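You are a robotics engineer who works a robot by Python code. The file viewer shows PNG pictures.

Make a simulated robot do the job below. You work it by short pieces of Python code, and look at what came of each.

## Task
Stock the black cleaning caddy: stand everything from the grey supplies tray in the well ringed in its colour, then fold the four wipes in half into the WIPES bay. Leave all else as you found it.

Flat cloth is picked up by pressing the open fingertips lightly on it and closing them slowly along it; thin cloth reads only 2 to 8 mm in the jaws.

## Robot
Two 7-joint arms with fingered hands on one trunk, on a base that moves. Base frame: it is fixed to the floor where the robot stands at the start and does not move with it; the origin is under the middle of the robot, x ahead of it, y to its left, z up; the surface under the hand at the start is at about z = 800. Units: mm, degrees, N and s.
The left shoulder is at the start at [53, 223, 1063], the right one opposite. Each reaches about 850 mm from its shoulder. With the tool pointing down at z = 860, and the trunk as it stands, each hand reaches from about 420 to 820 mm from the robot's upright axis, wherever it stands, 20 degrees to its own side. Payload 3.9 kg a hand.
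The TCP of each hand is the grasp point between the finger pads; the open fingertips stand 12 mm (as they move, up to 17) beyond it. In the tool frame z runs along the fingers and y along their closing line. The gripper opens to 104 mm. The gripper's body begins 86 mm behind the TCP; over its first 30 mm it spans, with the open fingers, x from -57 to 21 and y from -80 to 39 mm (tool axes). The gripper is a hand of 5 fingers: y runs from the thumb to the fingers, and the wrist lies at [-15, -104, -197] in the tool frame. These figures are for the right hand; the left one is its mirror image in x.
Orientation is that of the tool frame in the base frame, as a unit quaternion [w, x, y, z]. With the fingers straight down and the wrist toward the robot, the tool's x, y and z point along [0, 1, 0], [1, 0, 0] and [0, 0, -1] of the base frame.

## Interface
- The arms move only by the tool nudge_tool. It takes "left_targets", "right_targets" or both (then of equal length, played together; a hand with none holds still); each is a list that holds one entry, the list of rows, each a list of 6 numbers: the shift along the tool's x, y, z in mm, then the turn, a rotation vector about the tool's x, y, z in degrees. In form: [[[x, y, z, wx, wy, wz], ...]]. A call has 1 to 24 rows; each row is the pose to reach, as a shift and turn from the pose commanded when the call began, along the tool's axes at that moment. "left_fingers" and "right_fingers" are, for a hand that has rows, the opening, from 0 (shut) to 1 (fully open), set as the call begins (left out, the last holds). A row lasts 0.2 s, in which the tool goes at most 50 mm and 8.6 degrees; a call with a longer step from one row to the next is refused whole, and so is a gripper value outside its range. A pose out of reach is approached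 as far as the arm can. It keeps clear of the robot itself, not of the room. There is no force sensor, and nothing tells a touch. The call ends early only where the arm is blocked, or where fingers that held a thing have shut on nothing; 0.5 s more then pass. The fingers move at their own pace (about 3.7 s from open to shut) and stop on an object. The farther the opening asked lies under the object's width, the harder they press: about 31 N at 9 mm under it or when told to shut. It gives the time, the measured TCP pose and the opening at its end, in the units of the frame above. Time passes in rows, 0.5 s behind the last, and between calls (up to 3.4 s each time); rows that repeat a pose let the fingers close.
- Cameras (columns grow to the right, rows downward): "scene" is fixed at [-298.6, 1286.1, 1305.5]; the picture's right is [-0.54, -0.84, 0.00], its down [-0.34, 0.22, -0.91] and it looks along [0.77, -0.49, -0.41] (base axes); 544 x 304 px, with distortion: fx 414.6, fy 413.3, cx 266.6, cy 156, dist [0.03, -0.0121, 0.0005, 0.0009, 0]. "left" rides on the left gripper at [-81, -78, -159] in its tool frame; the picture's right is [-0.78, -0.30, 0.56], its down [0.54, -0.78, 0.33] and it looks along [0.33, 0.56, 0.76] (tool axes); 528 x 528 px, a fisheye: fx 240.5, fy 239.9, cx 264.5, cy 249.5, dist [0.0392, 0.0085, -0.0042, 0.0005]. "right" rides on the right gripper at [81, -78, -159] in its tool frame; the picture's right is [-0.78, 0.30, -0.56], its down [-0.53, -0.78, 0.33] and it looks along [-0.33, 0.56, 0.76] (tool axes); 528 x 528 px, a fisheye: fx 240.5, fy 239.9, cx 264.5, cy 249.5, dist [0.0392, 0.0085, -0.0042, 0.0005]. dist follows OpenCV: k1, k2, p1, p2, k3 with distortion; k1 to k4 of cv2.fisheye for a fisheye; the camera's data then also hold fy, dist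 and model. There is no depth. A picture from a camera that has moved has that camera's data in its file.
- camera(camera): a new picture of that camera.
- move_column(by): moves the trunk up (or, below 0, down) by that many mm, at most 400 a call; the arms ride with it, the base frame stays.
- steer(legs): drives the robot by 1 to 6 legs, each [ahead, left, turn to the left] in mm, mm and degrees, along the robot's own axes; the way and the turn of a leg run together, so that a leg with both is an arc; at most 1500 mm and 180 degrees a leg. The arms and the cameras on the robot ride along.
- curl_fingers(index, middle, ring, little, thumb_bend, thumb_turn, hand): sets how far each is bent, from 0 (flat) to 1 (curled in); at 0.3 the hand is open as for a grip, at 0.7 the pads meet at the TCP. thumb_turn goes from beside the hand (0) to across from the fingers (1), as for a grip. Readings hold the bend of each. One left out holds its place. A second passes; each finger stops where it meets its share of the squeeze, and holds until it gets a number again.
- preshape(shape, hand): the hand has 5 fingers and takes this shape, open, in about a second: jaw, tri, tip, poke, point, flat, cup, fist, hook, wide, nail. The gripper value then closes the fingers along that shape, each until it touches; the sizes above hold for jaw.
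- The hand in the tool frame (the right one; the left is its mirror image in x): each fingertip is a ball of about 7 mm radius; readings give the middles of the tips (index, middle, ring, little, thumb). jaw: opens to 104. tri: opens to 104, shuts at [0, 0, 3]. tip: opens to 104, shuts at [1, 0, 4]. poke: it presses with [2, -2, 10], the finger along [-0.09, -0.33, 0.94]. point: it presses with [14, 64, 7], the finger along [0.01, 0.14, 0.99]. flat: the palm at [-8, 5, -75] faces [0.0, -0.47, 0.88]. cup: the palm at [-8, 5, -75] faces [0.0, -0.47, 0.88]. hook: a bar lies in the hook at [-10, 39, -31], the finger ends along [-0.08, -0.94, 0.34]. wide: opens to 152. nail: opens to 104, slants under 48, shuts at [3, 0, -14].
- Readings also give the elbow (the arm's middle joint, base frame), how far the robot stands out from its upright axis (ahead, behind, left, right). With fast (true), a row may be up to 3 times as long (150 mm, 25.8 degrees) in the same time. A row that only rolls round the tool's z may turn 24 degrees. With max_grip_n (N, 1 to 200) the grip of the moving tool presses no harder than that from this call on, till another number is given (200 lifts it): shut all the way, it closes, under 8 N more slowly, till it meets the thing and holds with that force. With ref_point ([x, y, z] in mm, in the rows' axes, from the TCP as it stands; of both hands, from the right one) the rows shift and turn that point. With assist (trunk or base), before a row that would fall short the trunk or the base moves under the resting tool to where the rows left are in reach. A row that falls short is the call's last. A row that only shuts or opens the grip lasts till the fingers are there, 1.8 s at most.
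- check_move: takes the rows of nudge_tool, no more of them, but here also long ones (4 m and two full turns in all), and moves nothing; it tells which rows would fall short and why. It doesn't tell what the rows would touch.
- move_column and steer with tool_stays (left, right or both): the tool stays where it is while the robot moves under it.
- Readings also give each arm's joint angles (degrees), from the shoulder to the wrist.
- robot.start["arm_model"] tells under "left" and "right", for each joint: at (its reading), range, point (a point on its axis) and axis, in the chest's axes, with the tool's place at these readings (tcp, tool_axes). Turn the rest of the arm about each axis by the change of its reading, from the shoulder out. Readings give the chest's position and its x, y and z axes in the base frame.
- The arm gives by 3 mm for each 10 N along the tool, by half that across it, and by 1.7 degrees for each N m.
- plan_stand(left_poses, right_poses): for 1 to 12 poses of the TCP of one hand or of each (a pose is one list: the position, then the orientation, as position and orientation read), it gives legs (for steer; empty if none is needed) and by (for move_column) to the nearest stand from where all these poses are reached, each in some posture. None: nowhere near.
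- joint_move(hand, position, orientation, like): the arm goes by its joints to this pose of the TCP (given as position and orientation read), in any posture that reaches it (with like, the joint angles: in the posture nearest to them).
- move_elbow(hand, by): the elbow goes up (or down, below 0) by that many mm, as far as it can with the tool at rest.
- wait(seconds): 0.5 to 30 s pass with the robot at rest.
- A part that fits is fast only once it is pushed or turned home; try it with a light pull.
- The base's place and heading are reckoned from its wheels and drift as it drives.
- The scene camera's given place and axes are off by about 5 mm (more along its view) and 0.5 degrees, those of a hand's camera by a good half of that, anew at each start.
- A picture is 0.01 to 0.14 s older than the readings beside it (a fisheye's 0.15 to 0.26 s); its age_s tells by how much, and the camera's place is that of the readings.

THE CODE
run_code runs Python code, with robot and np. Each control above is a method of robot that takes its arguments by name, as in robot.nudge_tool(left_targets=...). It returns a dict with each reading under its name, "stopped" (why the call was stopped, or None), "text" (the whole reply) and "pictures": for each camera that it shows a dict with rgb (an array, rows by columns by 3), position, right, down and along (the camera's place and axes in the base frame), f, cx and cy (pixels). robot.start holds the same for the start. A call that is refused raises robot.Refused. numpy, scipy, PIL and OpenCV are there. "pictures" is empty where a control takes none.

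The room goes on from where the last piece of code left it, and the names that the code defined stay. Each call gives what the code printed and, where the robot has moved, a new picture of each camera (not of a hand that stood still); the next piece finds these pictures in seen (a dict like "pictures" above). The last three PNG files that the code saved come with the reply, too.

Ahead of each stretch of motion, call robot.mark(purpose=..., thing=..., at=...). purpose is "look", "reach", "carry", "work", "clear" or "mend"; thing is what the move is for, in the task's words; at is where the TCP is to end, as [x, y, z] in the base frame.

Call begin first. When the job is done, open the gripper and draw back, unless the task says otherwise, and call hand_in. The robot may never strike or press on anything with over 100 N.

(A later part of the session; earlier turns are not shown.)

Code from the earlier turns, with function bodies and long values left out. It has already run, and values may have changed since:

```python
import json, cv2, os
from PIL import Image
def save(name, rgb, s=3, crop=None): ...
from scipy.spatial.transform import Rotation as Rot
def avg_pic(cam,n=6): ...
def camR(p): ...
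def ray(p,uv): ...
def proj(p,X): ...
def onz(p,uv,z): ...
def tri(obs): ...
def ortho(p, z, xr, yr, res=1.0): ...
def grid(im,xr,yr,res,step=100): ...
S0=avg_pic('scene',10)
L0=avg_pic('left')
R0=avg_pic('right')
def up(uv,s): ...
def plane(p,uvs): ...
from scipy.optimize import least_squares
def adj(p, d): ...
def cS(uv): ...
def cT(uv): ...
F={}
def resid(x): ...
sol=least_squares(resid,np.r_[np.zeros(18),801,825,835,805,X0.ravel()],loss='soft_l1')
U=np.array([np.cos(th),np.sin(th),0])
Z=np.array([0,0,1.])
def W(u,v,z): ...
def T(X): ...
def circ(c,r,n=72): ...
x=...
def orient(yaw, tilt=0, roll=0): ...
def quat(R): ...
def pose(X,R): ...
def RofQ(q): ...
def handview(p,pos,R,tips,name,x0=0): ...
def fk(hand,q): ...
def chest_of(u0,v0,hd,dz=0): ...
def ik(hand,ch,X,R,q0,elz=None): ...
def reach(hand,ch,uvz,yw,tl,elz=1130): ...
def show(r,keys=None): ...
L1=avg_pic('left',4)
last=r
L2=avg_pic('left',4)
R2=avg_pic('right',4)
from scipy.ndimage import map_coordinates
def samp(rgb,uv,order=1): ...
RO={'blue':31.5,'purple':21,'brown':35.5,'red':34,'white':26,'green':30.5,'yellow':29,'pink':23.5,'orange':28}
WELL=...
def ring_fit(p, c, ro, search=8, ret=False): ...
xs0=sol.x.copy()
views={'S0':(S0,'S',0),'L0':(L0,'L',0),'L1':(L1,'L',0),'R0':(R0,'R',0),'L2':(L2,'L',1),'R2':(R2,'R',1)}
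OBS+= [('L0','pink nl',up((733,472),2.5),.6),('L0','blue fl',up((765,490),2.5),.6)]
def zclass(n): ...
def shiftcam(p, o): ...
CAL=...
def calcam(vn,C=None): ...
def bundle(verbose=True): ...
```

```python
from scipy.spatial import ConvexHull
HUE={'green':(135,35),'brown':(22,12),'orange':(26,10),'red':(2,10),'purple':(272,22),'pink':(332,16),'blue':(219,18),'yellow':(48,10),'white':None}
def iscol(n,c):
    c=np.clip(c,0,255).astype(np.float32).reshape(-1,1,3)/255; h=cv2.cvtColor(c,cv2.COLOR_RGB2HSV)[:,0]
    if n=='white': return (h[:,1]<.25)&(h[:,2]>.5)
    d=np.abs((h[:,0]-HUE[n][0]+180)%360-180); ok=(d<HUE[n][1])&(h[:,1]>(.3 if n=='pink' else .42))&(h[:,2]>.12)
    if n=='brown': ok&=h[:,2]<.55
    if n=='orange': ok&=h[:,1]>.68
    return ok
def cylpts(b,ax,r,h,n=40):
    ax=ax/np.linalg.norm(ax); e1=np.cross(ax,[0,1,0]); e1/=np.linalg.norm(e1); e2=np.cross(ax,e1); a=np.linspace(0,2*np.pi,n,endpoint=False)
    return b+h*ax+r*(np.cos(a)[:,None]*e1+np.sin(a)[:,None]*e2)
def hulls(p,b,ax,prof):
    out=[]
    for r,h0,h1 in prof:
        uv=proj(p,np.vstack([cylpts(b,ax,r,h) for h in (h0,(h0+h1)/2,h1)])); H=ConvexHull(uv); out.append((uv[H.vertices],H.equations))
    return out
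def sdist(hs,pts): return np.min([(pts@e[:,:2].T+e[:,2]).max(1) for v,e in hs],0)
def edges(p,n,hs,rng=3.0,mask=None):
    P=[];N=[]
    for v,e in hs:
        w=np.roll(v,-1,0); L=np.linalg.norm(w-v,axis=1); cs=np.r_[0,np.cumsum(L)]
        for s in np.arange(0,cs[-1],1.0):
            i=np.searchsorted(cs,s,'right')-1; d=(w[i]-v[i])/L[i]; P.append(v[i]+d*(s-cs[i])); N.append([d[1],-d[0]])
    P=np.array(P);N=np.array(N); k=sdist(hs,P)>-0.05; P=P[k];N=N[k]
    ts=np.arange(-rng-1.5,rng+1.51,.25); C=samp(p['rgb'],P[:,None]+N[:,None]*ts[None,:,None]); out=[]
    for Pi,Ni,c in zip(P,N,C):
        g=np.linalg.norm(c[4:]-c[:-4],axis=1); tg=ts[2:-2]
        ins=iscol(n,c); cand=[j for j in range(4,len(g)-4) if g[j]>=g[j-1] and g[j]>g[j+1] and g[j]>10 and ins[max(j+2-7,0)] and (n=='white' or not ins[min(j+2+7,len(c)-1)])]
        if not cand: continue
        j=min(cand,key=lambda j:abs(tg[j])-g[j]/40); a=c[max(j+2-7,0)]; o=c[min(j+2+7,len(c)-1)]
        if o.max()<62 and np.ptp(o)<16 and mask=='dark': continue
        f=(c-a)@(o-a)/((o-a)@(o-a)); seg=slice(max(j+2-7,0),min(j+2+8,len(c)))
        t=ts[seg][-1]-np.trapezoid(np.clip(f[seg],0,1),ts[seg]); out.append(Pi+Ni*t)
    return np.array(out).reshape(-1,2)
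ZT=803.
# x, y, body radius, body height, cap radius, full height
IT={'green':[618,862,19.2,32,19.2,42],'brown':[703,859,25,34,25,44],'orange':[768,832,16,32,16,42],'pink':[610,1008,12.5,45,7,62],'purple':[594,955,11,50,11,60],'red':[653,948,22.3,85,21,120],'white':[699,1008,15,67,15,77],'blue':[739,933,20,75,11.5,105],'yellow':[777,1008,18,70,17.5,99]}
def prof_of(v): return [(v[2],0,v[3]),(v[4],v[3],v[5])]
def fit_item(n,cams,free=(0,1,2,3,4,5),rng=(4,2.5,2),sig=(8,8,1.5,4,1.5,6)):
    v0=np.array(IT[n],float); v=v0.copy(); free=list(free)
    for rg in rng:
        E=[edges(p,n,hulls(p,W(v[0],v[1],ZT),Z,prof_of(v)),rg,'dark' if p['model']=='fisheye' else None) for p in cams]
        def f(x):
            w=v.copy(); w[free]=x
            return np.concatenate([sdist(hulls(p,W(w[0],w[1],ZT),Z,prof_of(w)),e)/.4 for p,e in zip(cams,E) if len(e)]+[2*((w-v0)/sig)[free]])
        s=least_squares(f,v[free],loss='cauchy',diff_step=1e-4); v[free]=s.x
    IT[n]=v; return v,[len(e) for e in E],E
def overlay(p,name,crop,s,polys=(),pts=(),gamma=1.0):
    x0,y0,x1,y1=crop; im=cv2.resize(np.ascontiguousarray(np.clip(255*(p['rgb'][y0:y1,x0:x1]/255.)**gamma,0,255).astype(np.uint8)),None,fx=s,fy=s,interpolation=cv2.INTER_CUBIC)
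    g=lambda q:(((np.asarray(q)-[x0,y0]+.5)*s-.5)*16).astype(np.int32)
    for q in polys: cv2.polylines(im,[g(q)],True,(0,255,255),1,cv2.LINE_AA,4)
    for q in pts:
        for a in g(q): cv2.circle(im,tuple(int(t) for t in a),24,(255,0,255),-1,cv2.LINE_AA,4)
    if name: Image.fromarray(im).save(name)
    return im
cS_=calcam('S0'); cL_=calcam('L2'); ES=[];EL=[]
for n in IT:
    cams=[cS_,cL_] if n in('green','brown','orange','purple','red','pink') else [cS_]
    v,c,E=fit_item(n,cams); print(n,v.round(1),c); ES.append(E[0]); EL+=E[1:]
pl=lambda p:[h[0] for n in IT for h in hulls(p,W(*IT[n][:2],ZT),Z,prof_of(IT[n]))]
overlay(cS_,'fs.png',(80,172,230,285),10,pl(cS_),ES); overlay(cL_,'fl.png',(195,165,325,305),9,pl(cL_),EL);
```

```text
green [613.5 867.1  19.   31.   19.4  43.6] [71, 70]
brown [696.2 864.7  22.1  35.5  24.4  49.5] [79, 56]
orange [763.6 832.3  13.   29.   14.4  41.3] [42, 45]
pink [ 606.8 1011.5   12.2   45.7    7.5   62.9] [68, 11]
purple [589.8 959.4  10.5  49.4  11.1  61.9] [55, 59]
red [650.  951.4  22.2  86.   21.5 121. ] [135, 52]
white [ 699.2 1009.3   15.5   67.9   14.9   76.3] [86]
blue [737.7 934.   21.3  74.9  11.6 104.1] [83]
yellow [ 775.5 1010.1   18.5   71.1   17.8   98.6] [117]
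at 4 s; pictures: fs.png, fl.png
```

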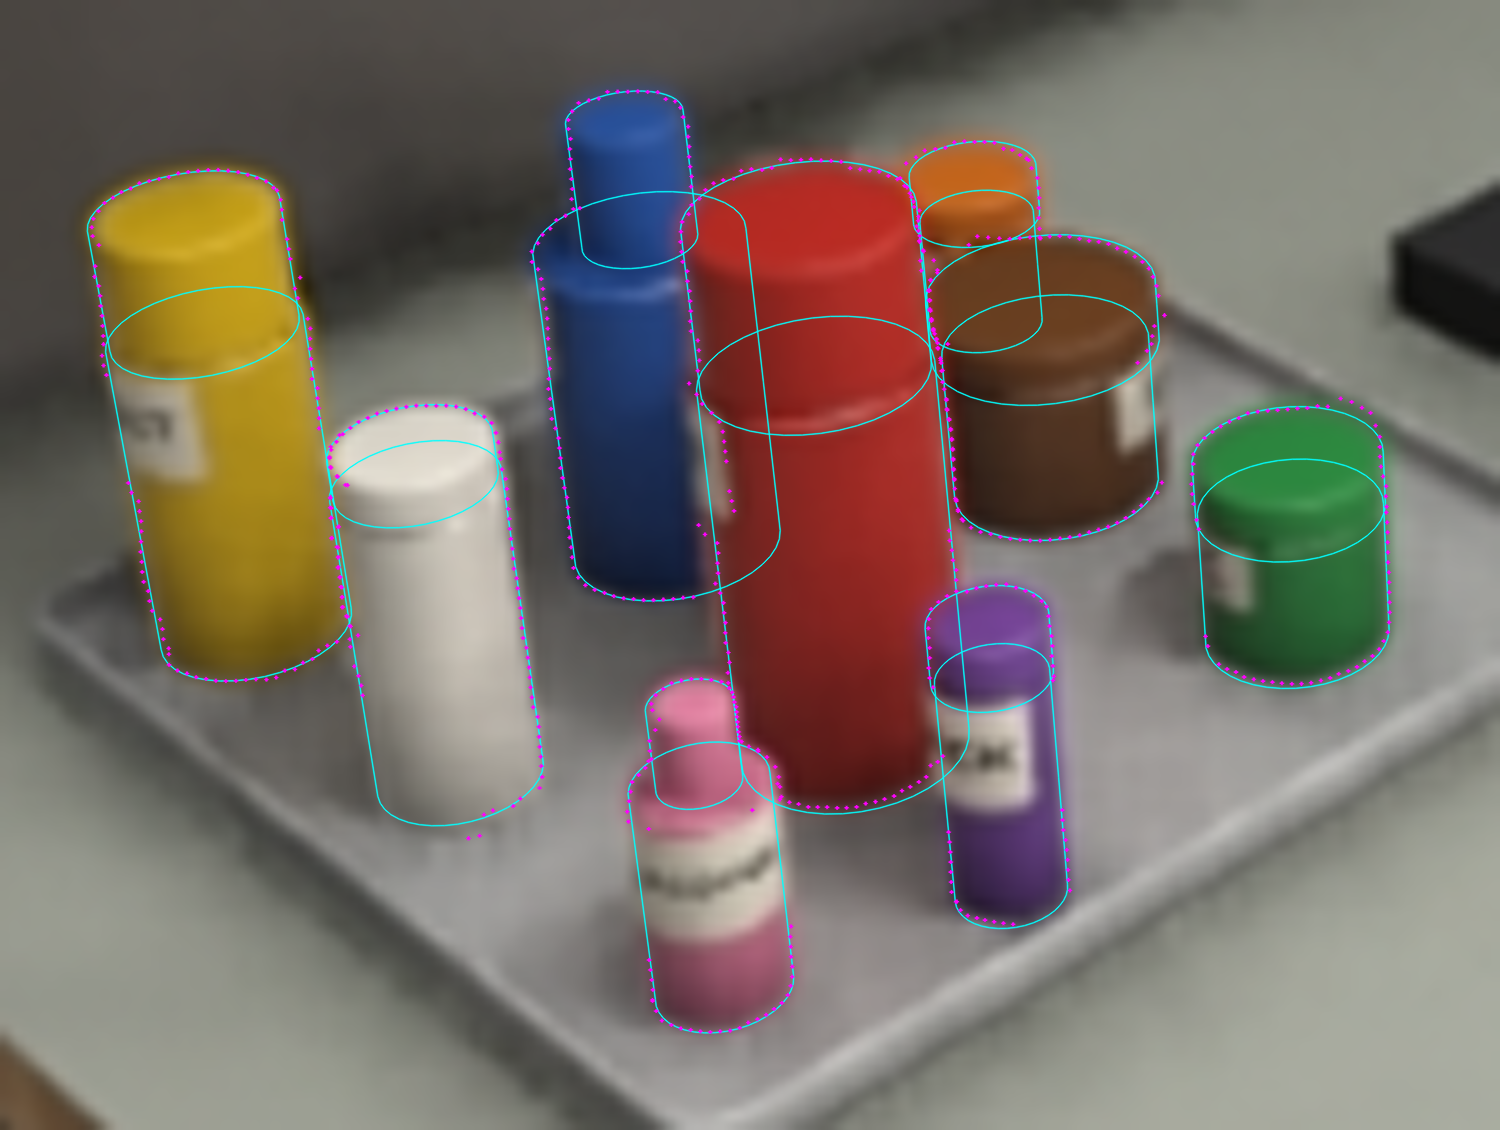

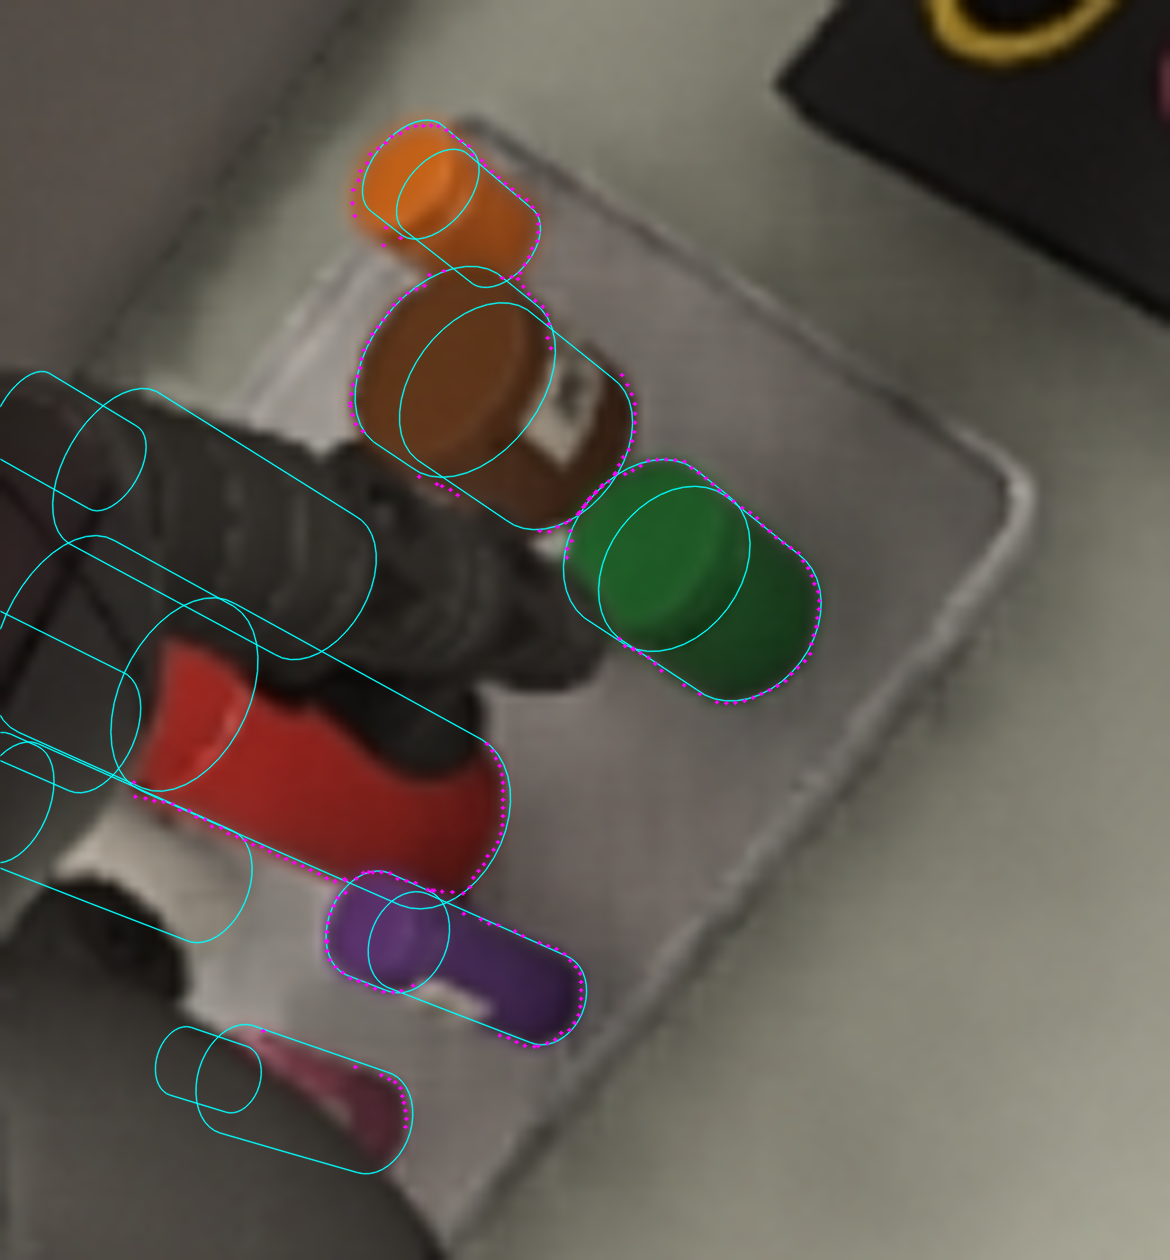

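```python
cL2=calcam('L2'); cL0=calcam('L0'); cR2=calcam('R2'); cS0=calcam('S0')
def hitu(p,uvs,u):
    d=ray(p,uvs); t=(u-p['position']@U)/(d@U); return T(p['position']+d*t[:,None])
print('wall',(onz(cR2,up([(150,142),(420,222),(620,305),(880,448)],2.5),800)@U).round(0),(onz(cL2,up([(515,497),(700,262),(900,70)],2.5),800)@U).round(0))
print('rear L2',hitu(cL2,up([(97,420),(165,272),(270,130),(400,3)],2.5),900).round(0))
print('rear R2',hitu(cR2,up([(1078,55),(1130,145),(1180,238)],2.5),900).round(0))
for u in (560,580,600,620):
    print(u,'front L2',hitu(cL2,up([(5,392),(60,278),(128,160)],2.5),u)[:,2].round(0),'L0',hitu(cL0,up([(2,538),(130,245),(308,5)],2.5),u)[:,2].round(0),'S',hitu(cS0,up([(252,113),(800,57),(1280,5)],3),u)[:,1:].round(0).tolist())
print('bracket L2',hitu(cL2,up([(95,435),(150,462),(140,488)],2.5),900).round(0),hitu(cS0,up([(22,165),(12,65)],3),900).round(0))

from scipy.spatial.transform import Slerp
CMD={}
def sync(r,hands=('left','right')):
    for h in hands: CMD[h]=(np.array(r[h+'_position'],float),RofQ(r[h+'_orientation']))
sync(last)
def dense(start,wps):
    # wps: (position, rotation, corner radius); corners are rounded
    P=[start[0]]+[np.array(w[0],float) for w in wps]; Rs=[start[1]]+[w[1] for w in wps]; rad=[0]+[w[2] if len(w)>2 else 0 for w in wps]
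    n=len(P); L=[np.linalg.norm(P[i+1]-P[i]) for i in range(n-1)]; pts=[];par=[]
    fa=[0]+[min(rad[i]/max(L[i-1],1e-6),.5 if i>1 else .95) for i in range(1,n)]; fb=[0]+[min(rad[i]/max(L[i],1e-6),.5 if i<n-2 else .95) for i in range(1,n-1)]+[0]; fa[-1]=0
    for i in range(n-1):
        for f in np.linspace(fb[i],1-fa[i+1],40): pts.append(P[i]+f*(P[i+1]-P[i])); par.append(i+f)
        if i<n-2:
            a=pts[-1]; b=P[i+1]; c=b+fb[i+1]*(P[i+2]-b)
            for s in np.linspace(0,1,22)[1:-1]:
                pts.append((1-s)**2*a+2*s*(1-s)*b+s*s*c); par.append(i+1-(1-s)**2*fa[i+1]+s*s*fb[i+1])
    return np.array(pts),Slerp(np.arange(n),Rot.concatenate(Rs))(np.clip(par,0,n-1))
def timing(ds,da,v,w,v0,v1,acc):
    s=np.r_[0,np.cumsum(ds)]; m=(s[1:]+s[:-1])/2
    vv=np.minimum(v,np.minimum(np.sqrt(v0**2+2*acc*m),np.sqrt(v1**2+2*acc*(s[-1]-m))))
    return np.r_[0,np.cumsum(np.maximum(ds/vv,da/w)+1e-9)]
def plan(hand,wps,v=44,w=7.8,v0=10,v1=6,acc=9,n=None,start=None):
    P,Rs=dense(start or CMD[hand],wps)
    t=timing(np.linalg.norm(np.diff(P,axis=0),axis=1),np.degrees((Rs[:-1].inv()*Rs[1:]).magnitude()),v,w,v0,v1,acc)
    n=n or max(1,int(np.ceil(t[-1]))); tt=np.minimum(np.linspace(0,t[-1],n+1)[1:],t[-1])
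    Q=np.c_[[np.interp(tt,t,P[:,k]) for k in range(3)]].T; Rq=Slerp(t,Rs)(tt)
    return [(Q[i],Rq[i]) for i in range(n)]
def rows_of(hand,path):
    p0,R0_=CMD[hand]
    return [[round(float(a),2) for a in np.r_[R0_.inv().apply(p-p0),np.degrees((R0_.inv()*R).as_rotvec())]] for p,R in path]
LOG=[]
def go(left=None,right=None,lf=None,rf=None,quiet=False,**kw):
    global last
    a={}
    for h,pa,f in(('left',left,lf),('right',right,rf)):
        if pa is not None:
            a[h+'_targets']=[rows_of(h,pa)]
            if f is not None: a[h+'_fingers']=float(f)
    r=robot.nudge_tool(**a,**kw); last=r
    for h,pa in(('left',left),('right',right)):
        if pa is None: continue
        e=np.array(r[h+'_position'])-pa[-1][0]; er=np.degrees((RofQ(r[h+'_orientation'])*pa[-1][1].inv()).as_rotvec())
        LOG.append((h,CMD[h],pa[-1],e,er)); CMD[h]=pa[-1]
        if not quiet: print(h,'rows',len(pa),'t',r['t'],'at',T(r[h+'_position']).round(1),'err',T(e).round(1),T(er).round(2),'open',r[h+'_opening'],'elbow',T(r[h+'_elbow']).round(0),'q',r[h+'_joint angles'])
    if r['stopped']: print('STOPPED',r['stopped'],r['text'][:600])
    return r
def check(left=None,right=None):
    a={h+'_targets':[rows_of(h,pa)] for h,pa in(('left',left),('right',right)) if pa is not None}
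    print('check:',robot.check_move(**a)['text'])
def mark(p,t,X): robot.mark(purpose=p,thing=t,at=[round(float(a),1) for a in X])
g=IT['green']
pa=plan('left',[(W(590,862,965),orient(12),60),(W(g[0],g[1],905),orient(15))]); print(len(pa)); check(pa)
```

```text
wall [899. 902. 907. 915.] [913. 927. 911.]
rear L2 [[ 900. 1060. 1229.]
 [ 900.  920. 1238.]
 [ 900.  776. 1236.]
 [ 900.  622. 1232.]]
rear R2 [[ 900.  149. 1230.]
 [ 900.   52. 1227.]
 [ 900.  -73. 1229.]]
560 front L2 [1238. 1237. 1238.] L0 [1234. 1233. 1237.] S [[1089.0, 1231.0], [754.0, 1231.0], [47.0, 1230.0]]
580 front L2 [1242. 1241. 1243.] L0 [1238. 1237. 1241.] S [[1080.0, 1229.0], [731.0, 1228.0], [-3.0, 1227.0]]
600 front L2 [1247. 1246. 1248.] L0 [1242. 1240. 1244.] S [[1070.0, 1226.0], [709.0, 1225.0], [-54.0, 1224.0]]
620 front L2 [1252. 1251. 1252.] L0 [1245. 1244. 1248.] S [[1061.0, 1223.0], [686.0, 1222.0], [-104.0, 1221.0]]
bracket L2 [[ 900. 1074. 1225.]
 [ 900. 1073. 1166.]
 [ 900. 1101. 1164.]] [[ 900. 1072. 1164.]
 [ 900. 1064. 1221.]]
10
check: every row is in reach
left fingertips at the last pose, as now bent (base frame): [[416.0, 1021.0, 903.0], [408.0, 1037.0, 902.0], [343.0, 1017.0, 961.0], [337.0, 1026.0, 967.0], [310.0, 969.0, 903.0]]
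at 4 s; pictures: scene
```

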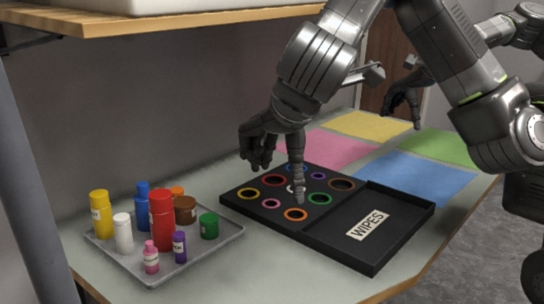

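```python
mark('reach','green jar',W(g[0],g[1],848))
pa=plan('left',[(W(590,860,965),orient(12),60),(W(g[0],g[1],885),orient(15))])
r=go(pa,lf=57/102); show(r,['left_f','left_b','chest','robot'])
L3=avg_pic('left',4); S3=avg_pic('scene',4)
save('l3.png',L3['rgb'],2.5)
```

```text
left rows 10 t 6.9 at [613.4 867.9 885.7] err [-0.2  0.8  0.7] [ 0.    0.16 -0.05] open 57.2 elbow [ 464.  577. 1201.] q [125.3, 10.4, 105.1, 103.7, 108.3, 59.1, 90.3]
left_bend [0.48, 0.47, 0.95, 0.96, 0.49, 1.0]
left_fingertips [[-8.5, 36.0, 3.3], [8.9, 36.3, 4.2], [24.9, -7.5, -54.5], [36.6, -8.0, -61.9], [0.1, -36.4, 2.8]]
robot x, y, heading [-71.6, 412.2, -5.4]
chest position [-55.9, 411.6, 1068.5]
chest axes [[0.9841, -0.0911, -0.1523], [0.0919, 0.9958, -0.0018], [0.1518, -0.0122, 0.9883]]
at 7 s; pictures: scene, left, l3.png
```

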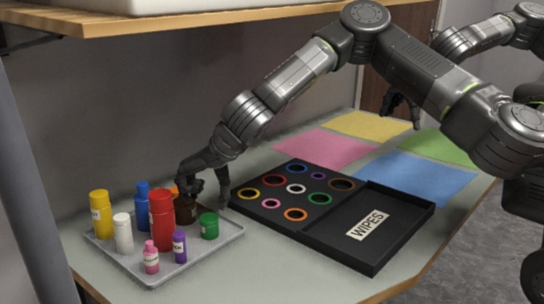

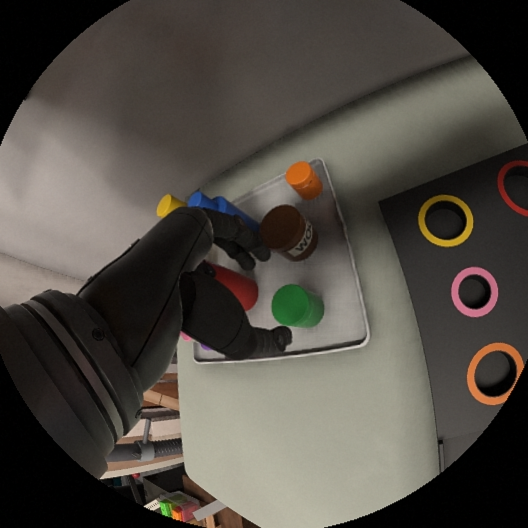

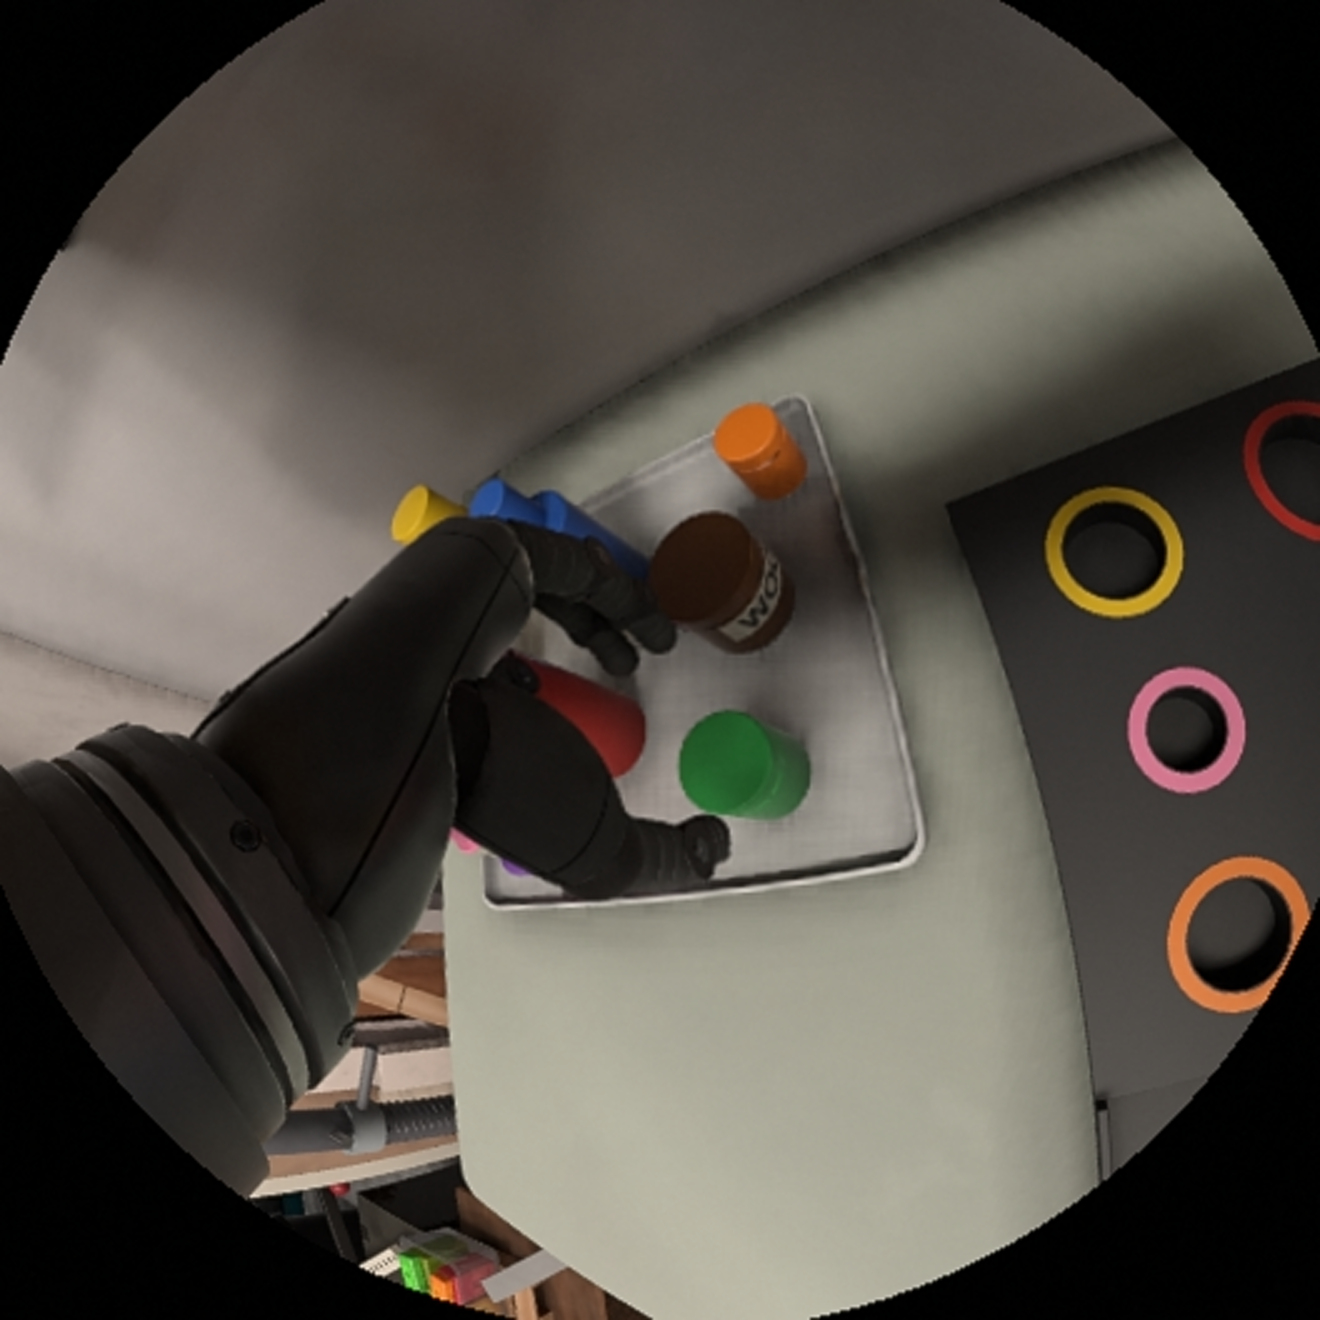

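```python
def addview(vn,p,c,rings,stn=1,search=4):
    views[vn]=(p,c,stn); pc=calcam(vn)
    for n in rings:
        f=ring_fit(pc,WELL[n],RO[n],search=search)
        if f is None: print(vn,n,'none'); continue
        print(vn,n,T(f[1]-WELL[n])[:2].round(1),round(f[2],1),f[3],round(f[4],2)); OBS.append((vn,'r'+n,f[0],0.2))
addview('L3',L3,'L',['yellow','pink','orange']); bundle()
IT['orange']=[765,835,16,30,16,41]
def tipcirc(p,r,h='left'):
    R=RofQ(r[h+'_orientation']); out=[]
    for t_ in np.array(r[h+'_fingertips'])[[0,1,4]]:
        X=np.array(r[h+'_position'])+R.apply(t_); out.append(proj(p,cylpts(X,X-p['position'],7,0)))
    return out
for ZT in (803,805,807):
  for n in ('green','brown','orange'):
    for nm,cams in(('L2L3',[calcam('L2'),calcam('L3')]),('L3',[calcam('L3')]),('all',[calcam('S0'),calcam('L2'),calcam('L3')])):
        v,c,E=fit_item(n,cams); print(ZT,n,nm,v.round(1),c)
ZT=805; EL=[]
for n in ('green','brown','orange'):
    v,c,E=fit_item(n,[calcam('L2'),calcam('L3')]); EL.append(E[1])
overlay(calcam('L3'),'fl.png',(150,150,380,370),6,pl(calcam('L3'))+tipcirc(calcam('L3'),last),EL,.6);
```

```text
L3 yellow [-2.7  2.9] 23.4 48 0.06
L3 pink [-2.4  2.8] 18.0 48 0.04
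L3 orange [-1.9  3. ] 21.7 48 0.64
S [ 4.78  0.79 -4.03 -0.12  0.61 -0.41]
L [ 2.6  -0.34 -0.86 -0.47  0.   -0.25]
R [-0.58  0.38 -1.23 -0.25  0.14 -0.01]
sd L [1.65 1.38 1.48 0.12 0.12 0.15] z {'t': np.float64(800.9), 'r': np.float64(821.9), 'b': np.float64(824.8), 'f': np.float64(806.9)} [1.8 1.8 2.3 2. ] odo {0: array([-3.19703258e+00,  1.14755896e+01,  3.78294376e-03])} rms 0.67
803 green L2L3 [609.3 867.3  18.6  31.7  19.6  44.3] [72, 86]
803 green L3 [609.4 867.8  14.8  40.4  19.8  43.3] [94]
803 green all [609.2 867.4  18.6  39.5  19.8  44. ] [70, 73, 87]
803 brown L2L3 [691.1 865.2  22.8  39.6  25.8  49.4] [57, 68]
803 brown L3 [690.  864.9  21.8  42.8  26.3  50.1] [67]
803 brown all [691.  865.1  22.4  43.6  25.8  49.6] [80, 56, 68]
803 orange L2L3 [761.4 836.4  16.8  30.   16.7  38.3] [51, 106]
803 orange L3 [761.5 836.6  16.8  30.   16.8  37.9] [108]
803 orange all [760.1 836.1  16.6  30.2  16.6  39.6] [25, 50, 106]
805 green L2L3 [609.1 867.3  19.1  39.4  19.8  42.2] [68, 85]
805 green L3 [609.2 867.4  14.7  39.6  19.8  41.8] [94]
805 green all [609.1 867.4  19.2  39.9  19.8  41.9] [70, 71, 86]
805 brown L2L3 [690.3 864.9  23.   39.   26.1  48. ] [59, 67]
805 brown L3 [689.1 864.3  21.8  42.2  26.1  49.4] [69]
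805 brown all [690.4 865.   23.1  41.6  26.   47.9] [82, 57, 68]
805 orange L2L3 [759.8 836.   16.6  30.3  16.6  37.7] [54, 109]
805 orange L3 [760.  836.   16.7  30.5  16.6  37.5] [108]
805 orange all [759.5 835.9  16.6  30.2  16.6  38. ] [28, 52, 108]
807 green L2L3 [609.1 867.2  19.3  40.2  19.8  38.6] [101, 161]
807 green L3 [609.1 867.3  17.3  40.2  19.8  38.2] [86]
807 green all [609.1 867.4  19.5  39.8  19.8  39. ] [68, 66, 83]
807 brown L2L3 [690.4 864.6  24.1  41.8  25.7  46.4] [56, 66]
807 brown L3 [687.9 863.3  21.6  42.3  25.8  49.2] [70]
807 brown all [690.  864.6  23.8  45.2  26.   46.4] [78, 58, 69]
807 orange L2L3 [758.3 835.5  16.5  30.3  16.5  37.1] [51, 109]
807 orange L3 [758.2 835.5  16.5  30.2  16.5  37.3] [108]
807 orange all [758.5 835.5  16.5  30.1  16.5  37. ] [30, 51, 107]
at 7 s; pictures: fl.png
```

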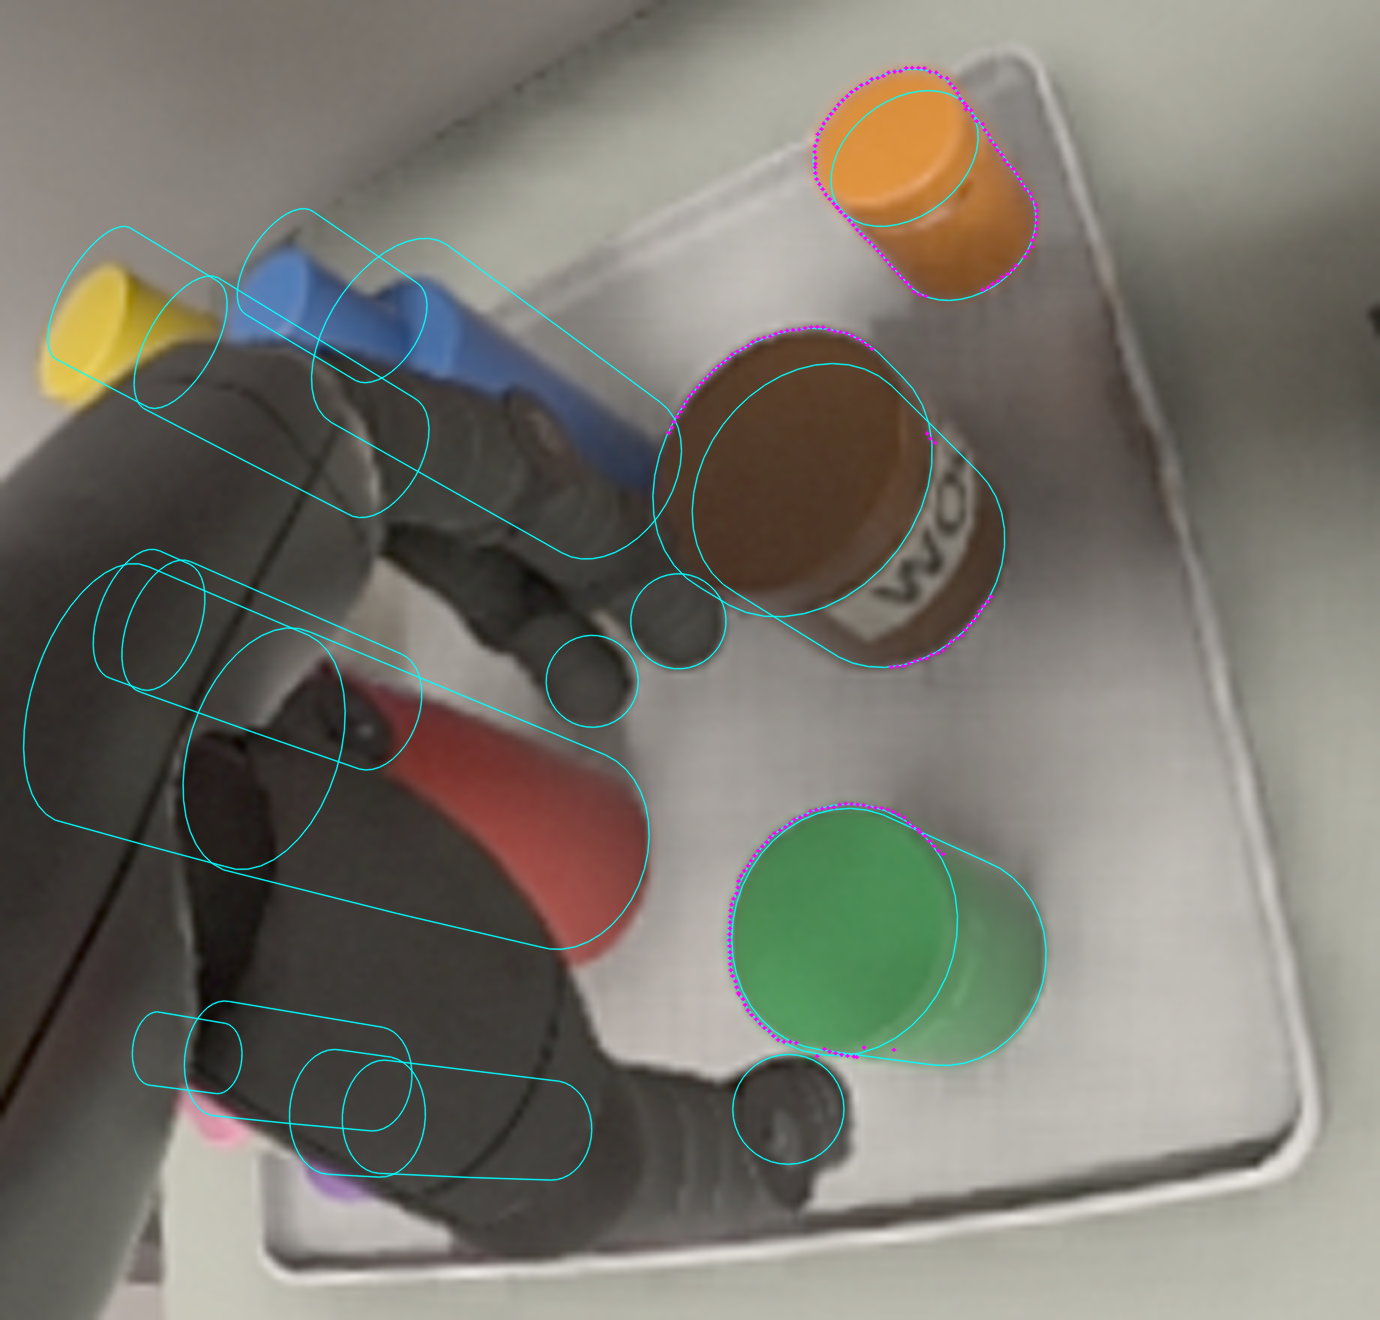

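```python
def iscol(n,c):
    c=np.clip(c,0,255).astype(np.float32).reshape(-1,1,3)/255; h=cv2.cvtColor(c,cv2.COLOR_RGB2HSV)[:,0]
    if n=='white': return (h[:,1]<.25)&(h[:,2]>.5)
    d=np.abs((h[:,0]-HUE[n][0]+180)%360-180); ok=(d<HUE[n][1])&(h[:,1]>{'pink':.3,'green':.3,'purple':.33}.get(n,.4))&(h[:,2]>.09)
    if n=='brown': ok&=h[:,2]<.55
    if n=='orange': ok&=h[:,1]>.62
    return ok
ZT=806
IT={'green':[609,867,19.3,30,19.5,41],'brown':[691,865,25,36,25.5,46],'orange':[759,836,16.5,28,16.5,37],'pink':[602,1012,12.3,44,7.3,60],'purple':[585,959,10.8,49,11,59],'red':[645,951,22.5,85,21.5,119],'white':[692,1011,14.5,65,14.5,75],'blue':[729,937,20.5,73,11.6,103],'yellow':[768,1012,18,70,17.6,98]}
for n in IT:
    v,c,E=fit_item(n,[calcam(k) for k in(('S0','L2','L3') if n not in('white','yellow','blue') else ('S0','L3') if n!='white' else ('S0',))],sig=(8,8,.6,2,.6,6)); print(n,v.round(1),c)
g=IT['green']; G={}
G['green']=W(g[0],g[1],842.5)
mark('reach','green jar',G['green'])
r=go(plan('left',[(W(g[0],g[1],865),orient(15),12),(G['green'],orient(15))],v=25))
r=go([CMD['left']],lf=0,max_grip_n=10); show(r,['left_f','left_b'])
L4=avg_pic('left',3); save('l4.png',np.clip(255*(L4['rgb']/255.)**.6,0,255).astype(np.uint8),6,(170,190,370,380))
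```

```text
green [609.  867.3  19.6  30.1  19.6  41.3] [77, 76, 126]
brown [690.4 864.7  23.6  45.5  25.8  47.2] [76, 55, 68]
orange [759.  835.7  16.6  27.9  16.5  37.5] [34, 54, 108]
pink [ 601.  1011.6   12.6   43.4    7.3   61.3] [66, 7, 12]
purple [585.6 959.2  10.9  49.   11.2  59.1] [66, 66, 13]
red [645.8 950.9  22.8  85.1  21.5 117.8] [132, 52, 71]
white [ 690.7 1011.    15.3   65.2   15.1   75.6] [89]
blue [729.2 936.6  20.9  73.6  11.6 102.7] [83, 66]
yellow [ 766.  1012.    18.2   70.1   17.2   97.5] [116, 55]
left rows 3 t 8.0 at [608.  868.1 843.1] err [-1.   0.8  0.6] [ 0.    0.16 -0.05] open 57.2 elbow [ 474.  586. 1179.] q [121.4, 12.4, 109.5, 104.7, 115.1, 58.1, 84.7]
left rows 1 t 10.0 at [608.8 867.9 843.1] err [-0.2  0.6  0.6] [ 0.    0.16 -0.05] open 32.4 elbow [ 474.  585. 1179.] q [121.4, 12.3, 109.5, 104.6, 115.1, 58.1, 84.8]
left_bend [0.58, 0.58, 0.99, 1.0, 0.56, 1.0]
left_fingertips [[-8.6, 21.8, 4.2], [8.7, 22.7, 3.8], [25.3, -8.0, -60.3], [36.5, -8.2, -66.7], [-0.1, -25.6, 2.9]]
at 10 s; pictures: scene, left, l4.png
```

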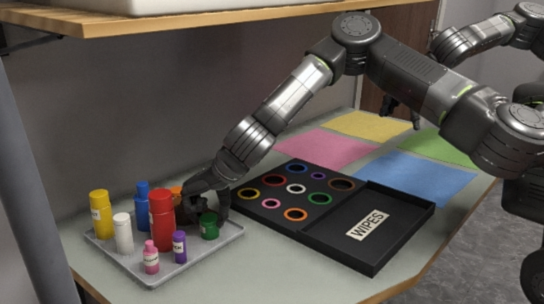

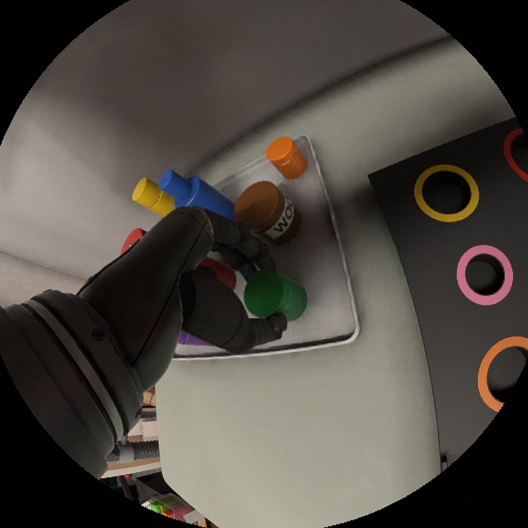

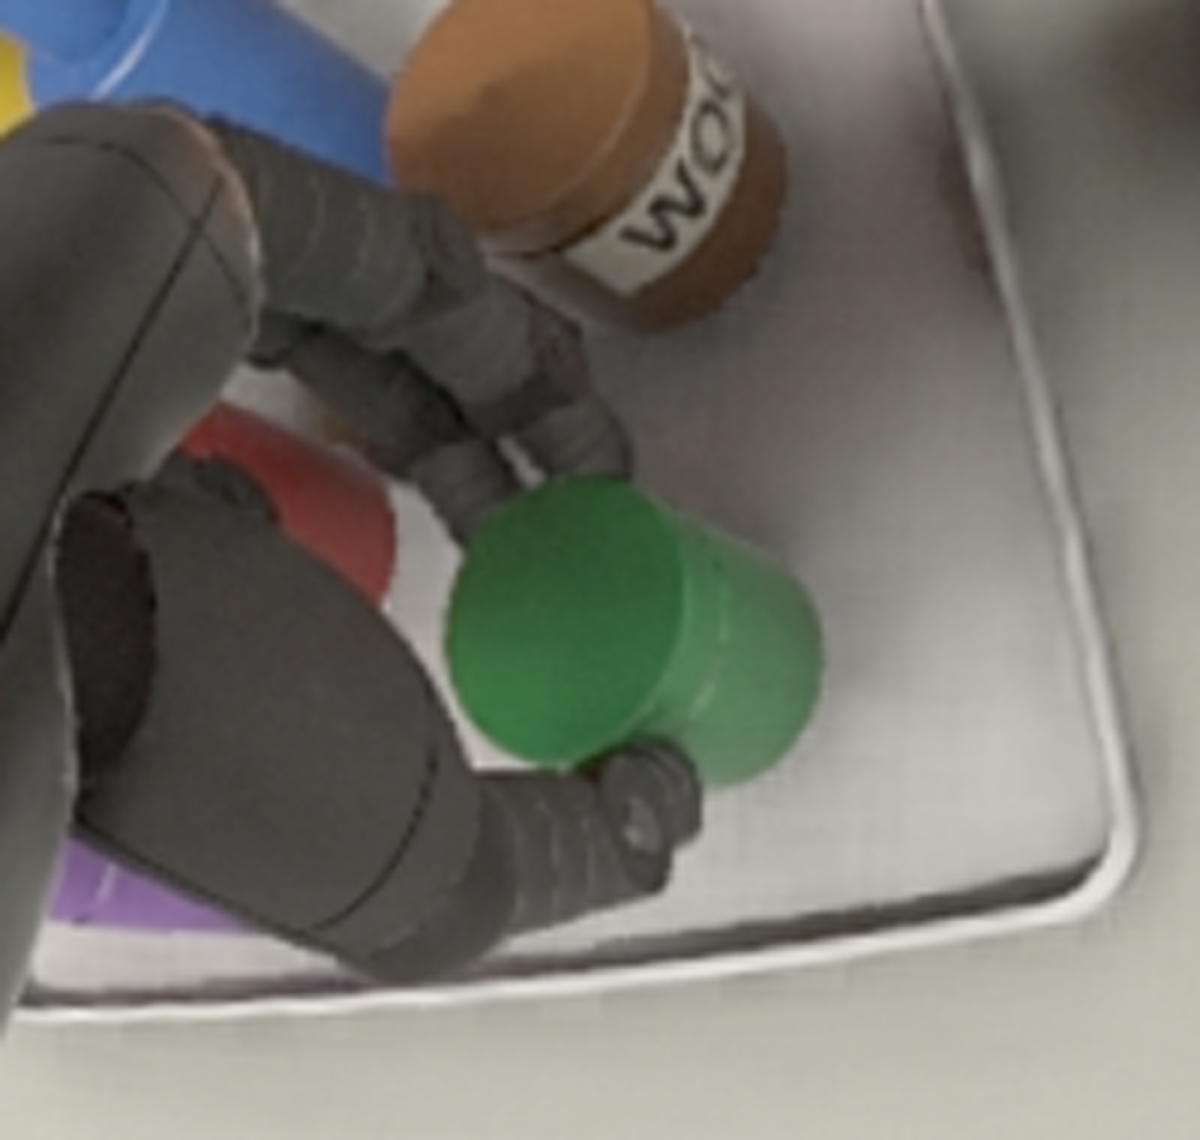

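```python
w=WELL['green']; wt=T(w); print(wt)
H=W(wt[0],wt[1],842.5+22)
mark('carry','green jar',W(wt[0],wt[1],843))
pa=plan('left',[(W(g[0],g[1],892),orient(15),30),(W(wt[0],wt[1],892),orient(-40),25),(H,orient(-40))]); check(pa)
r=go(pa); show(r,['left_f','chest'])
L5=avg_pic('left',4); S5=avg_pic('scene',6)
save('l5.png',np.clip(255*(L5['rgb']/255.)**.6,0,255).astype(np.uint8),6,(170,190,370,380))
```

```text
[512.93951139 609.65761684 821.8946476 ]
check: every row is in reach
left fingertips at the last pose, as now bent (base frame): [[349.0, 707.0, 861.0], [357.0, 723.0, 861.0], [336.0, 750.0, 926.0], [341.0, 760.0, 932.0], [310.0, 735.0, 862.0]]
left rows 12 t 12.8 at [512.9 610.2 865.2] err [-0.   0.5  0.7] [-0.07  0.22  0.05] open 32.4 elbow [ 367.  536. 1315.] q [151.0, -1.7, 135.3, 133.6, 100.7, 55.3, 37.5]
left_fingertips [[-8.6, 21.8, 4.2], [8.7, 22.7, 3.8], [25.3, -5.4, -64.8], [37.0, -6.5, -70.2], [-0.1, -25.6, 2.9]]
chest position [-56.1, 410.9, 1069.1]
chest axes [[0.9842, -0.091, -0.1516], [0.0919, 0.9958, -0.0011], [0.1511, -0.0129, 0.9884]]
at 13 s; pictures: scene, left, l5.png
```

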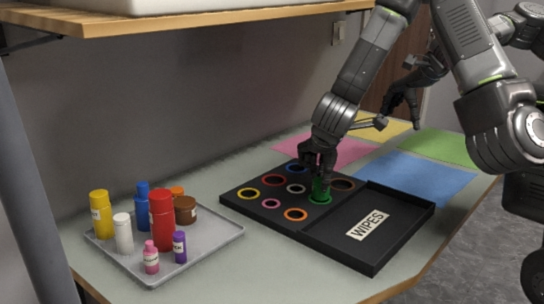

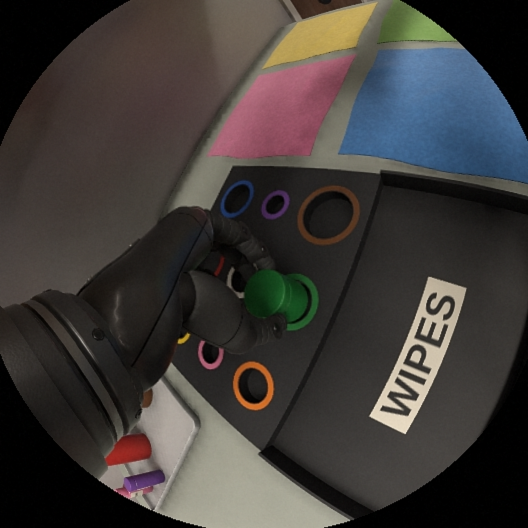

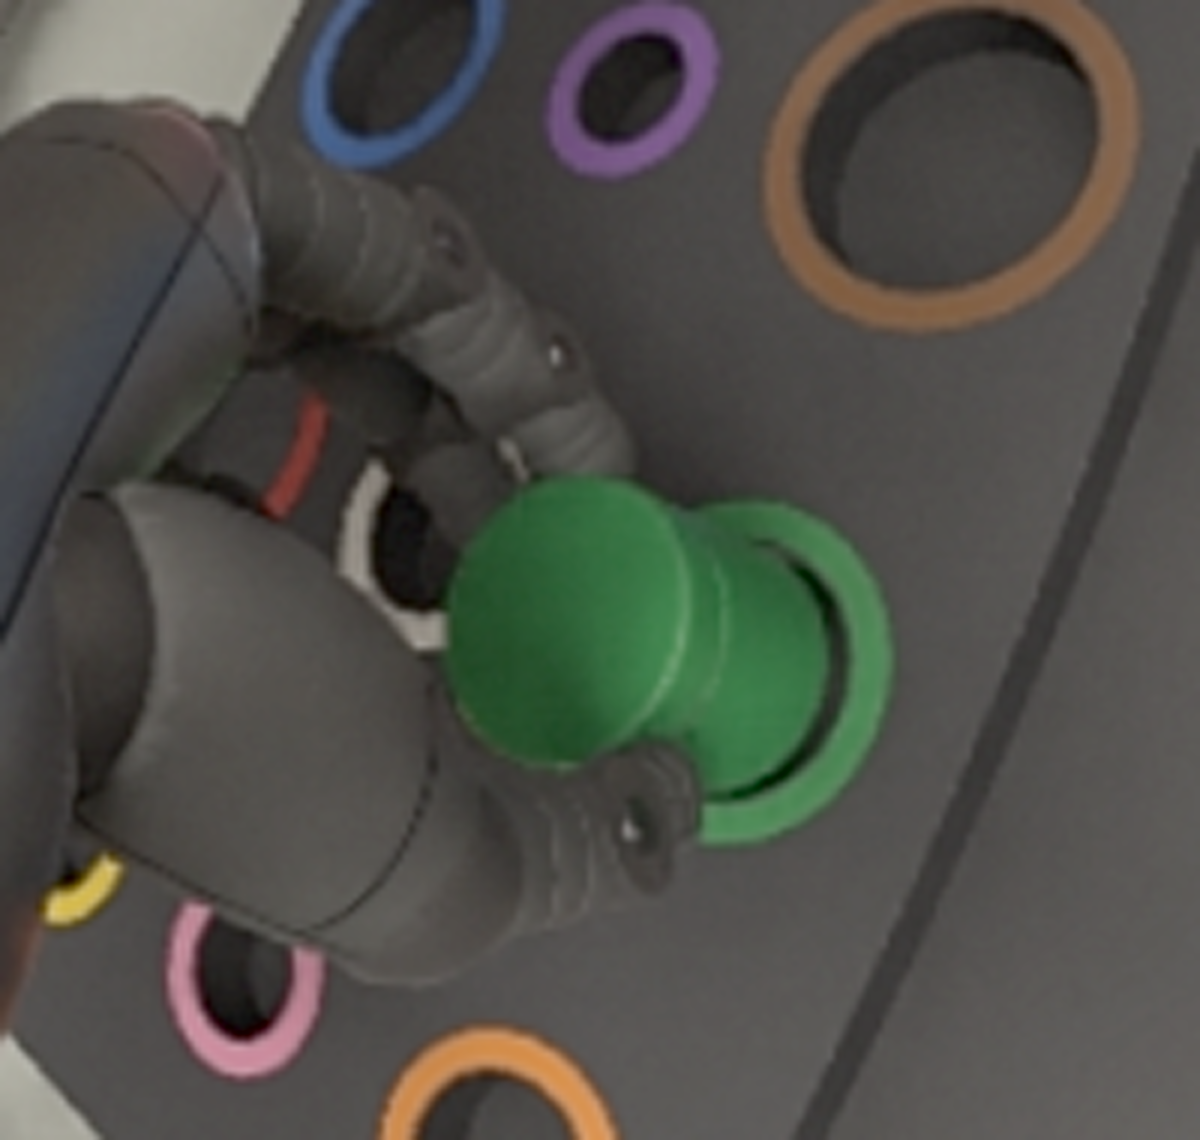

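```python
addview('L4',L4,'L',['yellow','pink']); addview('L5',L5,'L',['brown','purple','orange','blue']); 
for n,uv in {'lab1':(429,276.5),'lab2':(467.2,288)}.items(): pass
bundle()
def withrgb(vn,p): q=calcam(vn); q['rgb']=p['rgb']; return q
def fit_held(n,cams,b0,ax0=Z,sz=.7,st=3.,rng=(3,2,1.5),sxy=4,w=None):
    prof=prof_of(IT[n]); hh=IT[n][5]; x=np.zeros(5); w=w or [.4]*len(cams)
    def pz(x): return b0+x[:3], ax0/ax0[2]+np.r_[np.tan(np.radians(x[3:5])),0]
    for rg in rng:
        E=[edges(p,n,hulls(p,*pz(x),prof),rg,None) for p in cams]
        f=lambda x:np.concatenate([sdist(hulls(p,*pz(x),prof),e)/wi for p,e,wi in zip(cams,E,w) if len(e)]+[np.repeat(x/[sxy,sxy,sz,st,st],6)*.8])
        x=least_squares(lambda y:f(y-100),x+100,loss='cauchy',diff_step=2e-4).x-100
    b,ax=pz(x); ax=ax/np.linalg.norm(ax); return b,ax,E
def look_held(n,Lv,Sp,b0,ax0=Z,useS=False,well=None,**kw):
    cl=calcam(Lv); cs=withrgb('S0',Sp)
    b,ax,E=fit_held(n,[cl,cs] if useS else [cl],b0,ax0,**kw); w=WELL[well or n]; ri=RI[n]
    print(n,'foot',T(b).round(1),'off well',T(b-w).round(1),'tilt',np.degrees(T(ax)[:2]).round(1),[len(e) for e in E])
    ims=[]
    for i,(p,hw,s) in enumerate(((cl,75,6),(cs,37.5,12))):
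        c=proj(p,b+ax*IT[n][5]*(.4 if i==0 else .45))[0]; x0=int(c[0]-hw*.8); y0=int(c[1]-hw); x0=max(0,x0); y0=max(0,min(y0,p['rgb'].shape[0]-int(2*hw)))
        ims.append(overlay(p,None,(x0,y0,x0+int(1.6*hw),y0+int(2*hw)),s,[h[0] for h in hulls(p,b,ax,prof_of(IT[n]))]+[proj(p,circ(w,ri)),proj(p,circ(w,ri+7))],E[i:i+1],.65))
    Image.fromarray(np.hstack(ims)).save('held.png'); return b,ax
RI={n:r-3.5 for n,r in dict(blue=26.3,purple=16.3,brown=30.9,red=28.4,white=19.8,green=24.9,yellow=23.3,pink=17.8,orange=21.9).items()}
b4,a4,E=fit_held('green',[calcam('L4')],W(g[0],g[1],806)); print(T(b4),np.degrees(T(a4)[:2]))
b,ax=look_held('green','L5',S5,np.array(last['left_position'])-[0,0,37.1])
```

```text
L4 yellow [-0.5  0.8] 23.4 48 0.07
L4 pink [-0.3  0.8] 17.9 48 0.05
L5 brown [-1.2  2.8] 30.5 48 0.09
L5 purple [-2.1  2.7] 16.2 48 0.07
L5 orange [-1.3  0.9] 21.7 48 0.06
L5 blue [-3.   2.7] 26.0 48 0.12
S [ 3.36  0.3  -3.07 -0.14  0.64 -0.37]
L [ 2.18 -1.42 -0.64 -0.53 -0.08 -0.18]
R [-1.56 -0.34 -1.03 -0.27  0.12  0.01]
sd L [1.3  1.17 1.33 0.12 0.1  0.12] z {'t': np.float64(800.7), 'r': np.float64(821.6), 'b': np.float64(825.0), 'f': np.float64(806.7)} [1.7 1.7 2.1 1.9] odo {0: array([-3.83928107, 11.97561887,  0.02952494])} rms 0.66
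[608.66608737 867.85818501 805.979228  ] [0.57323949 0.32176561]
green foot [512.  610.8 828.8] off well [-1.5  0.2  7.2] tilt [ 1.7 -0.1] [113]
at 13 s; pictures: held.png
```

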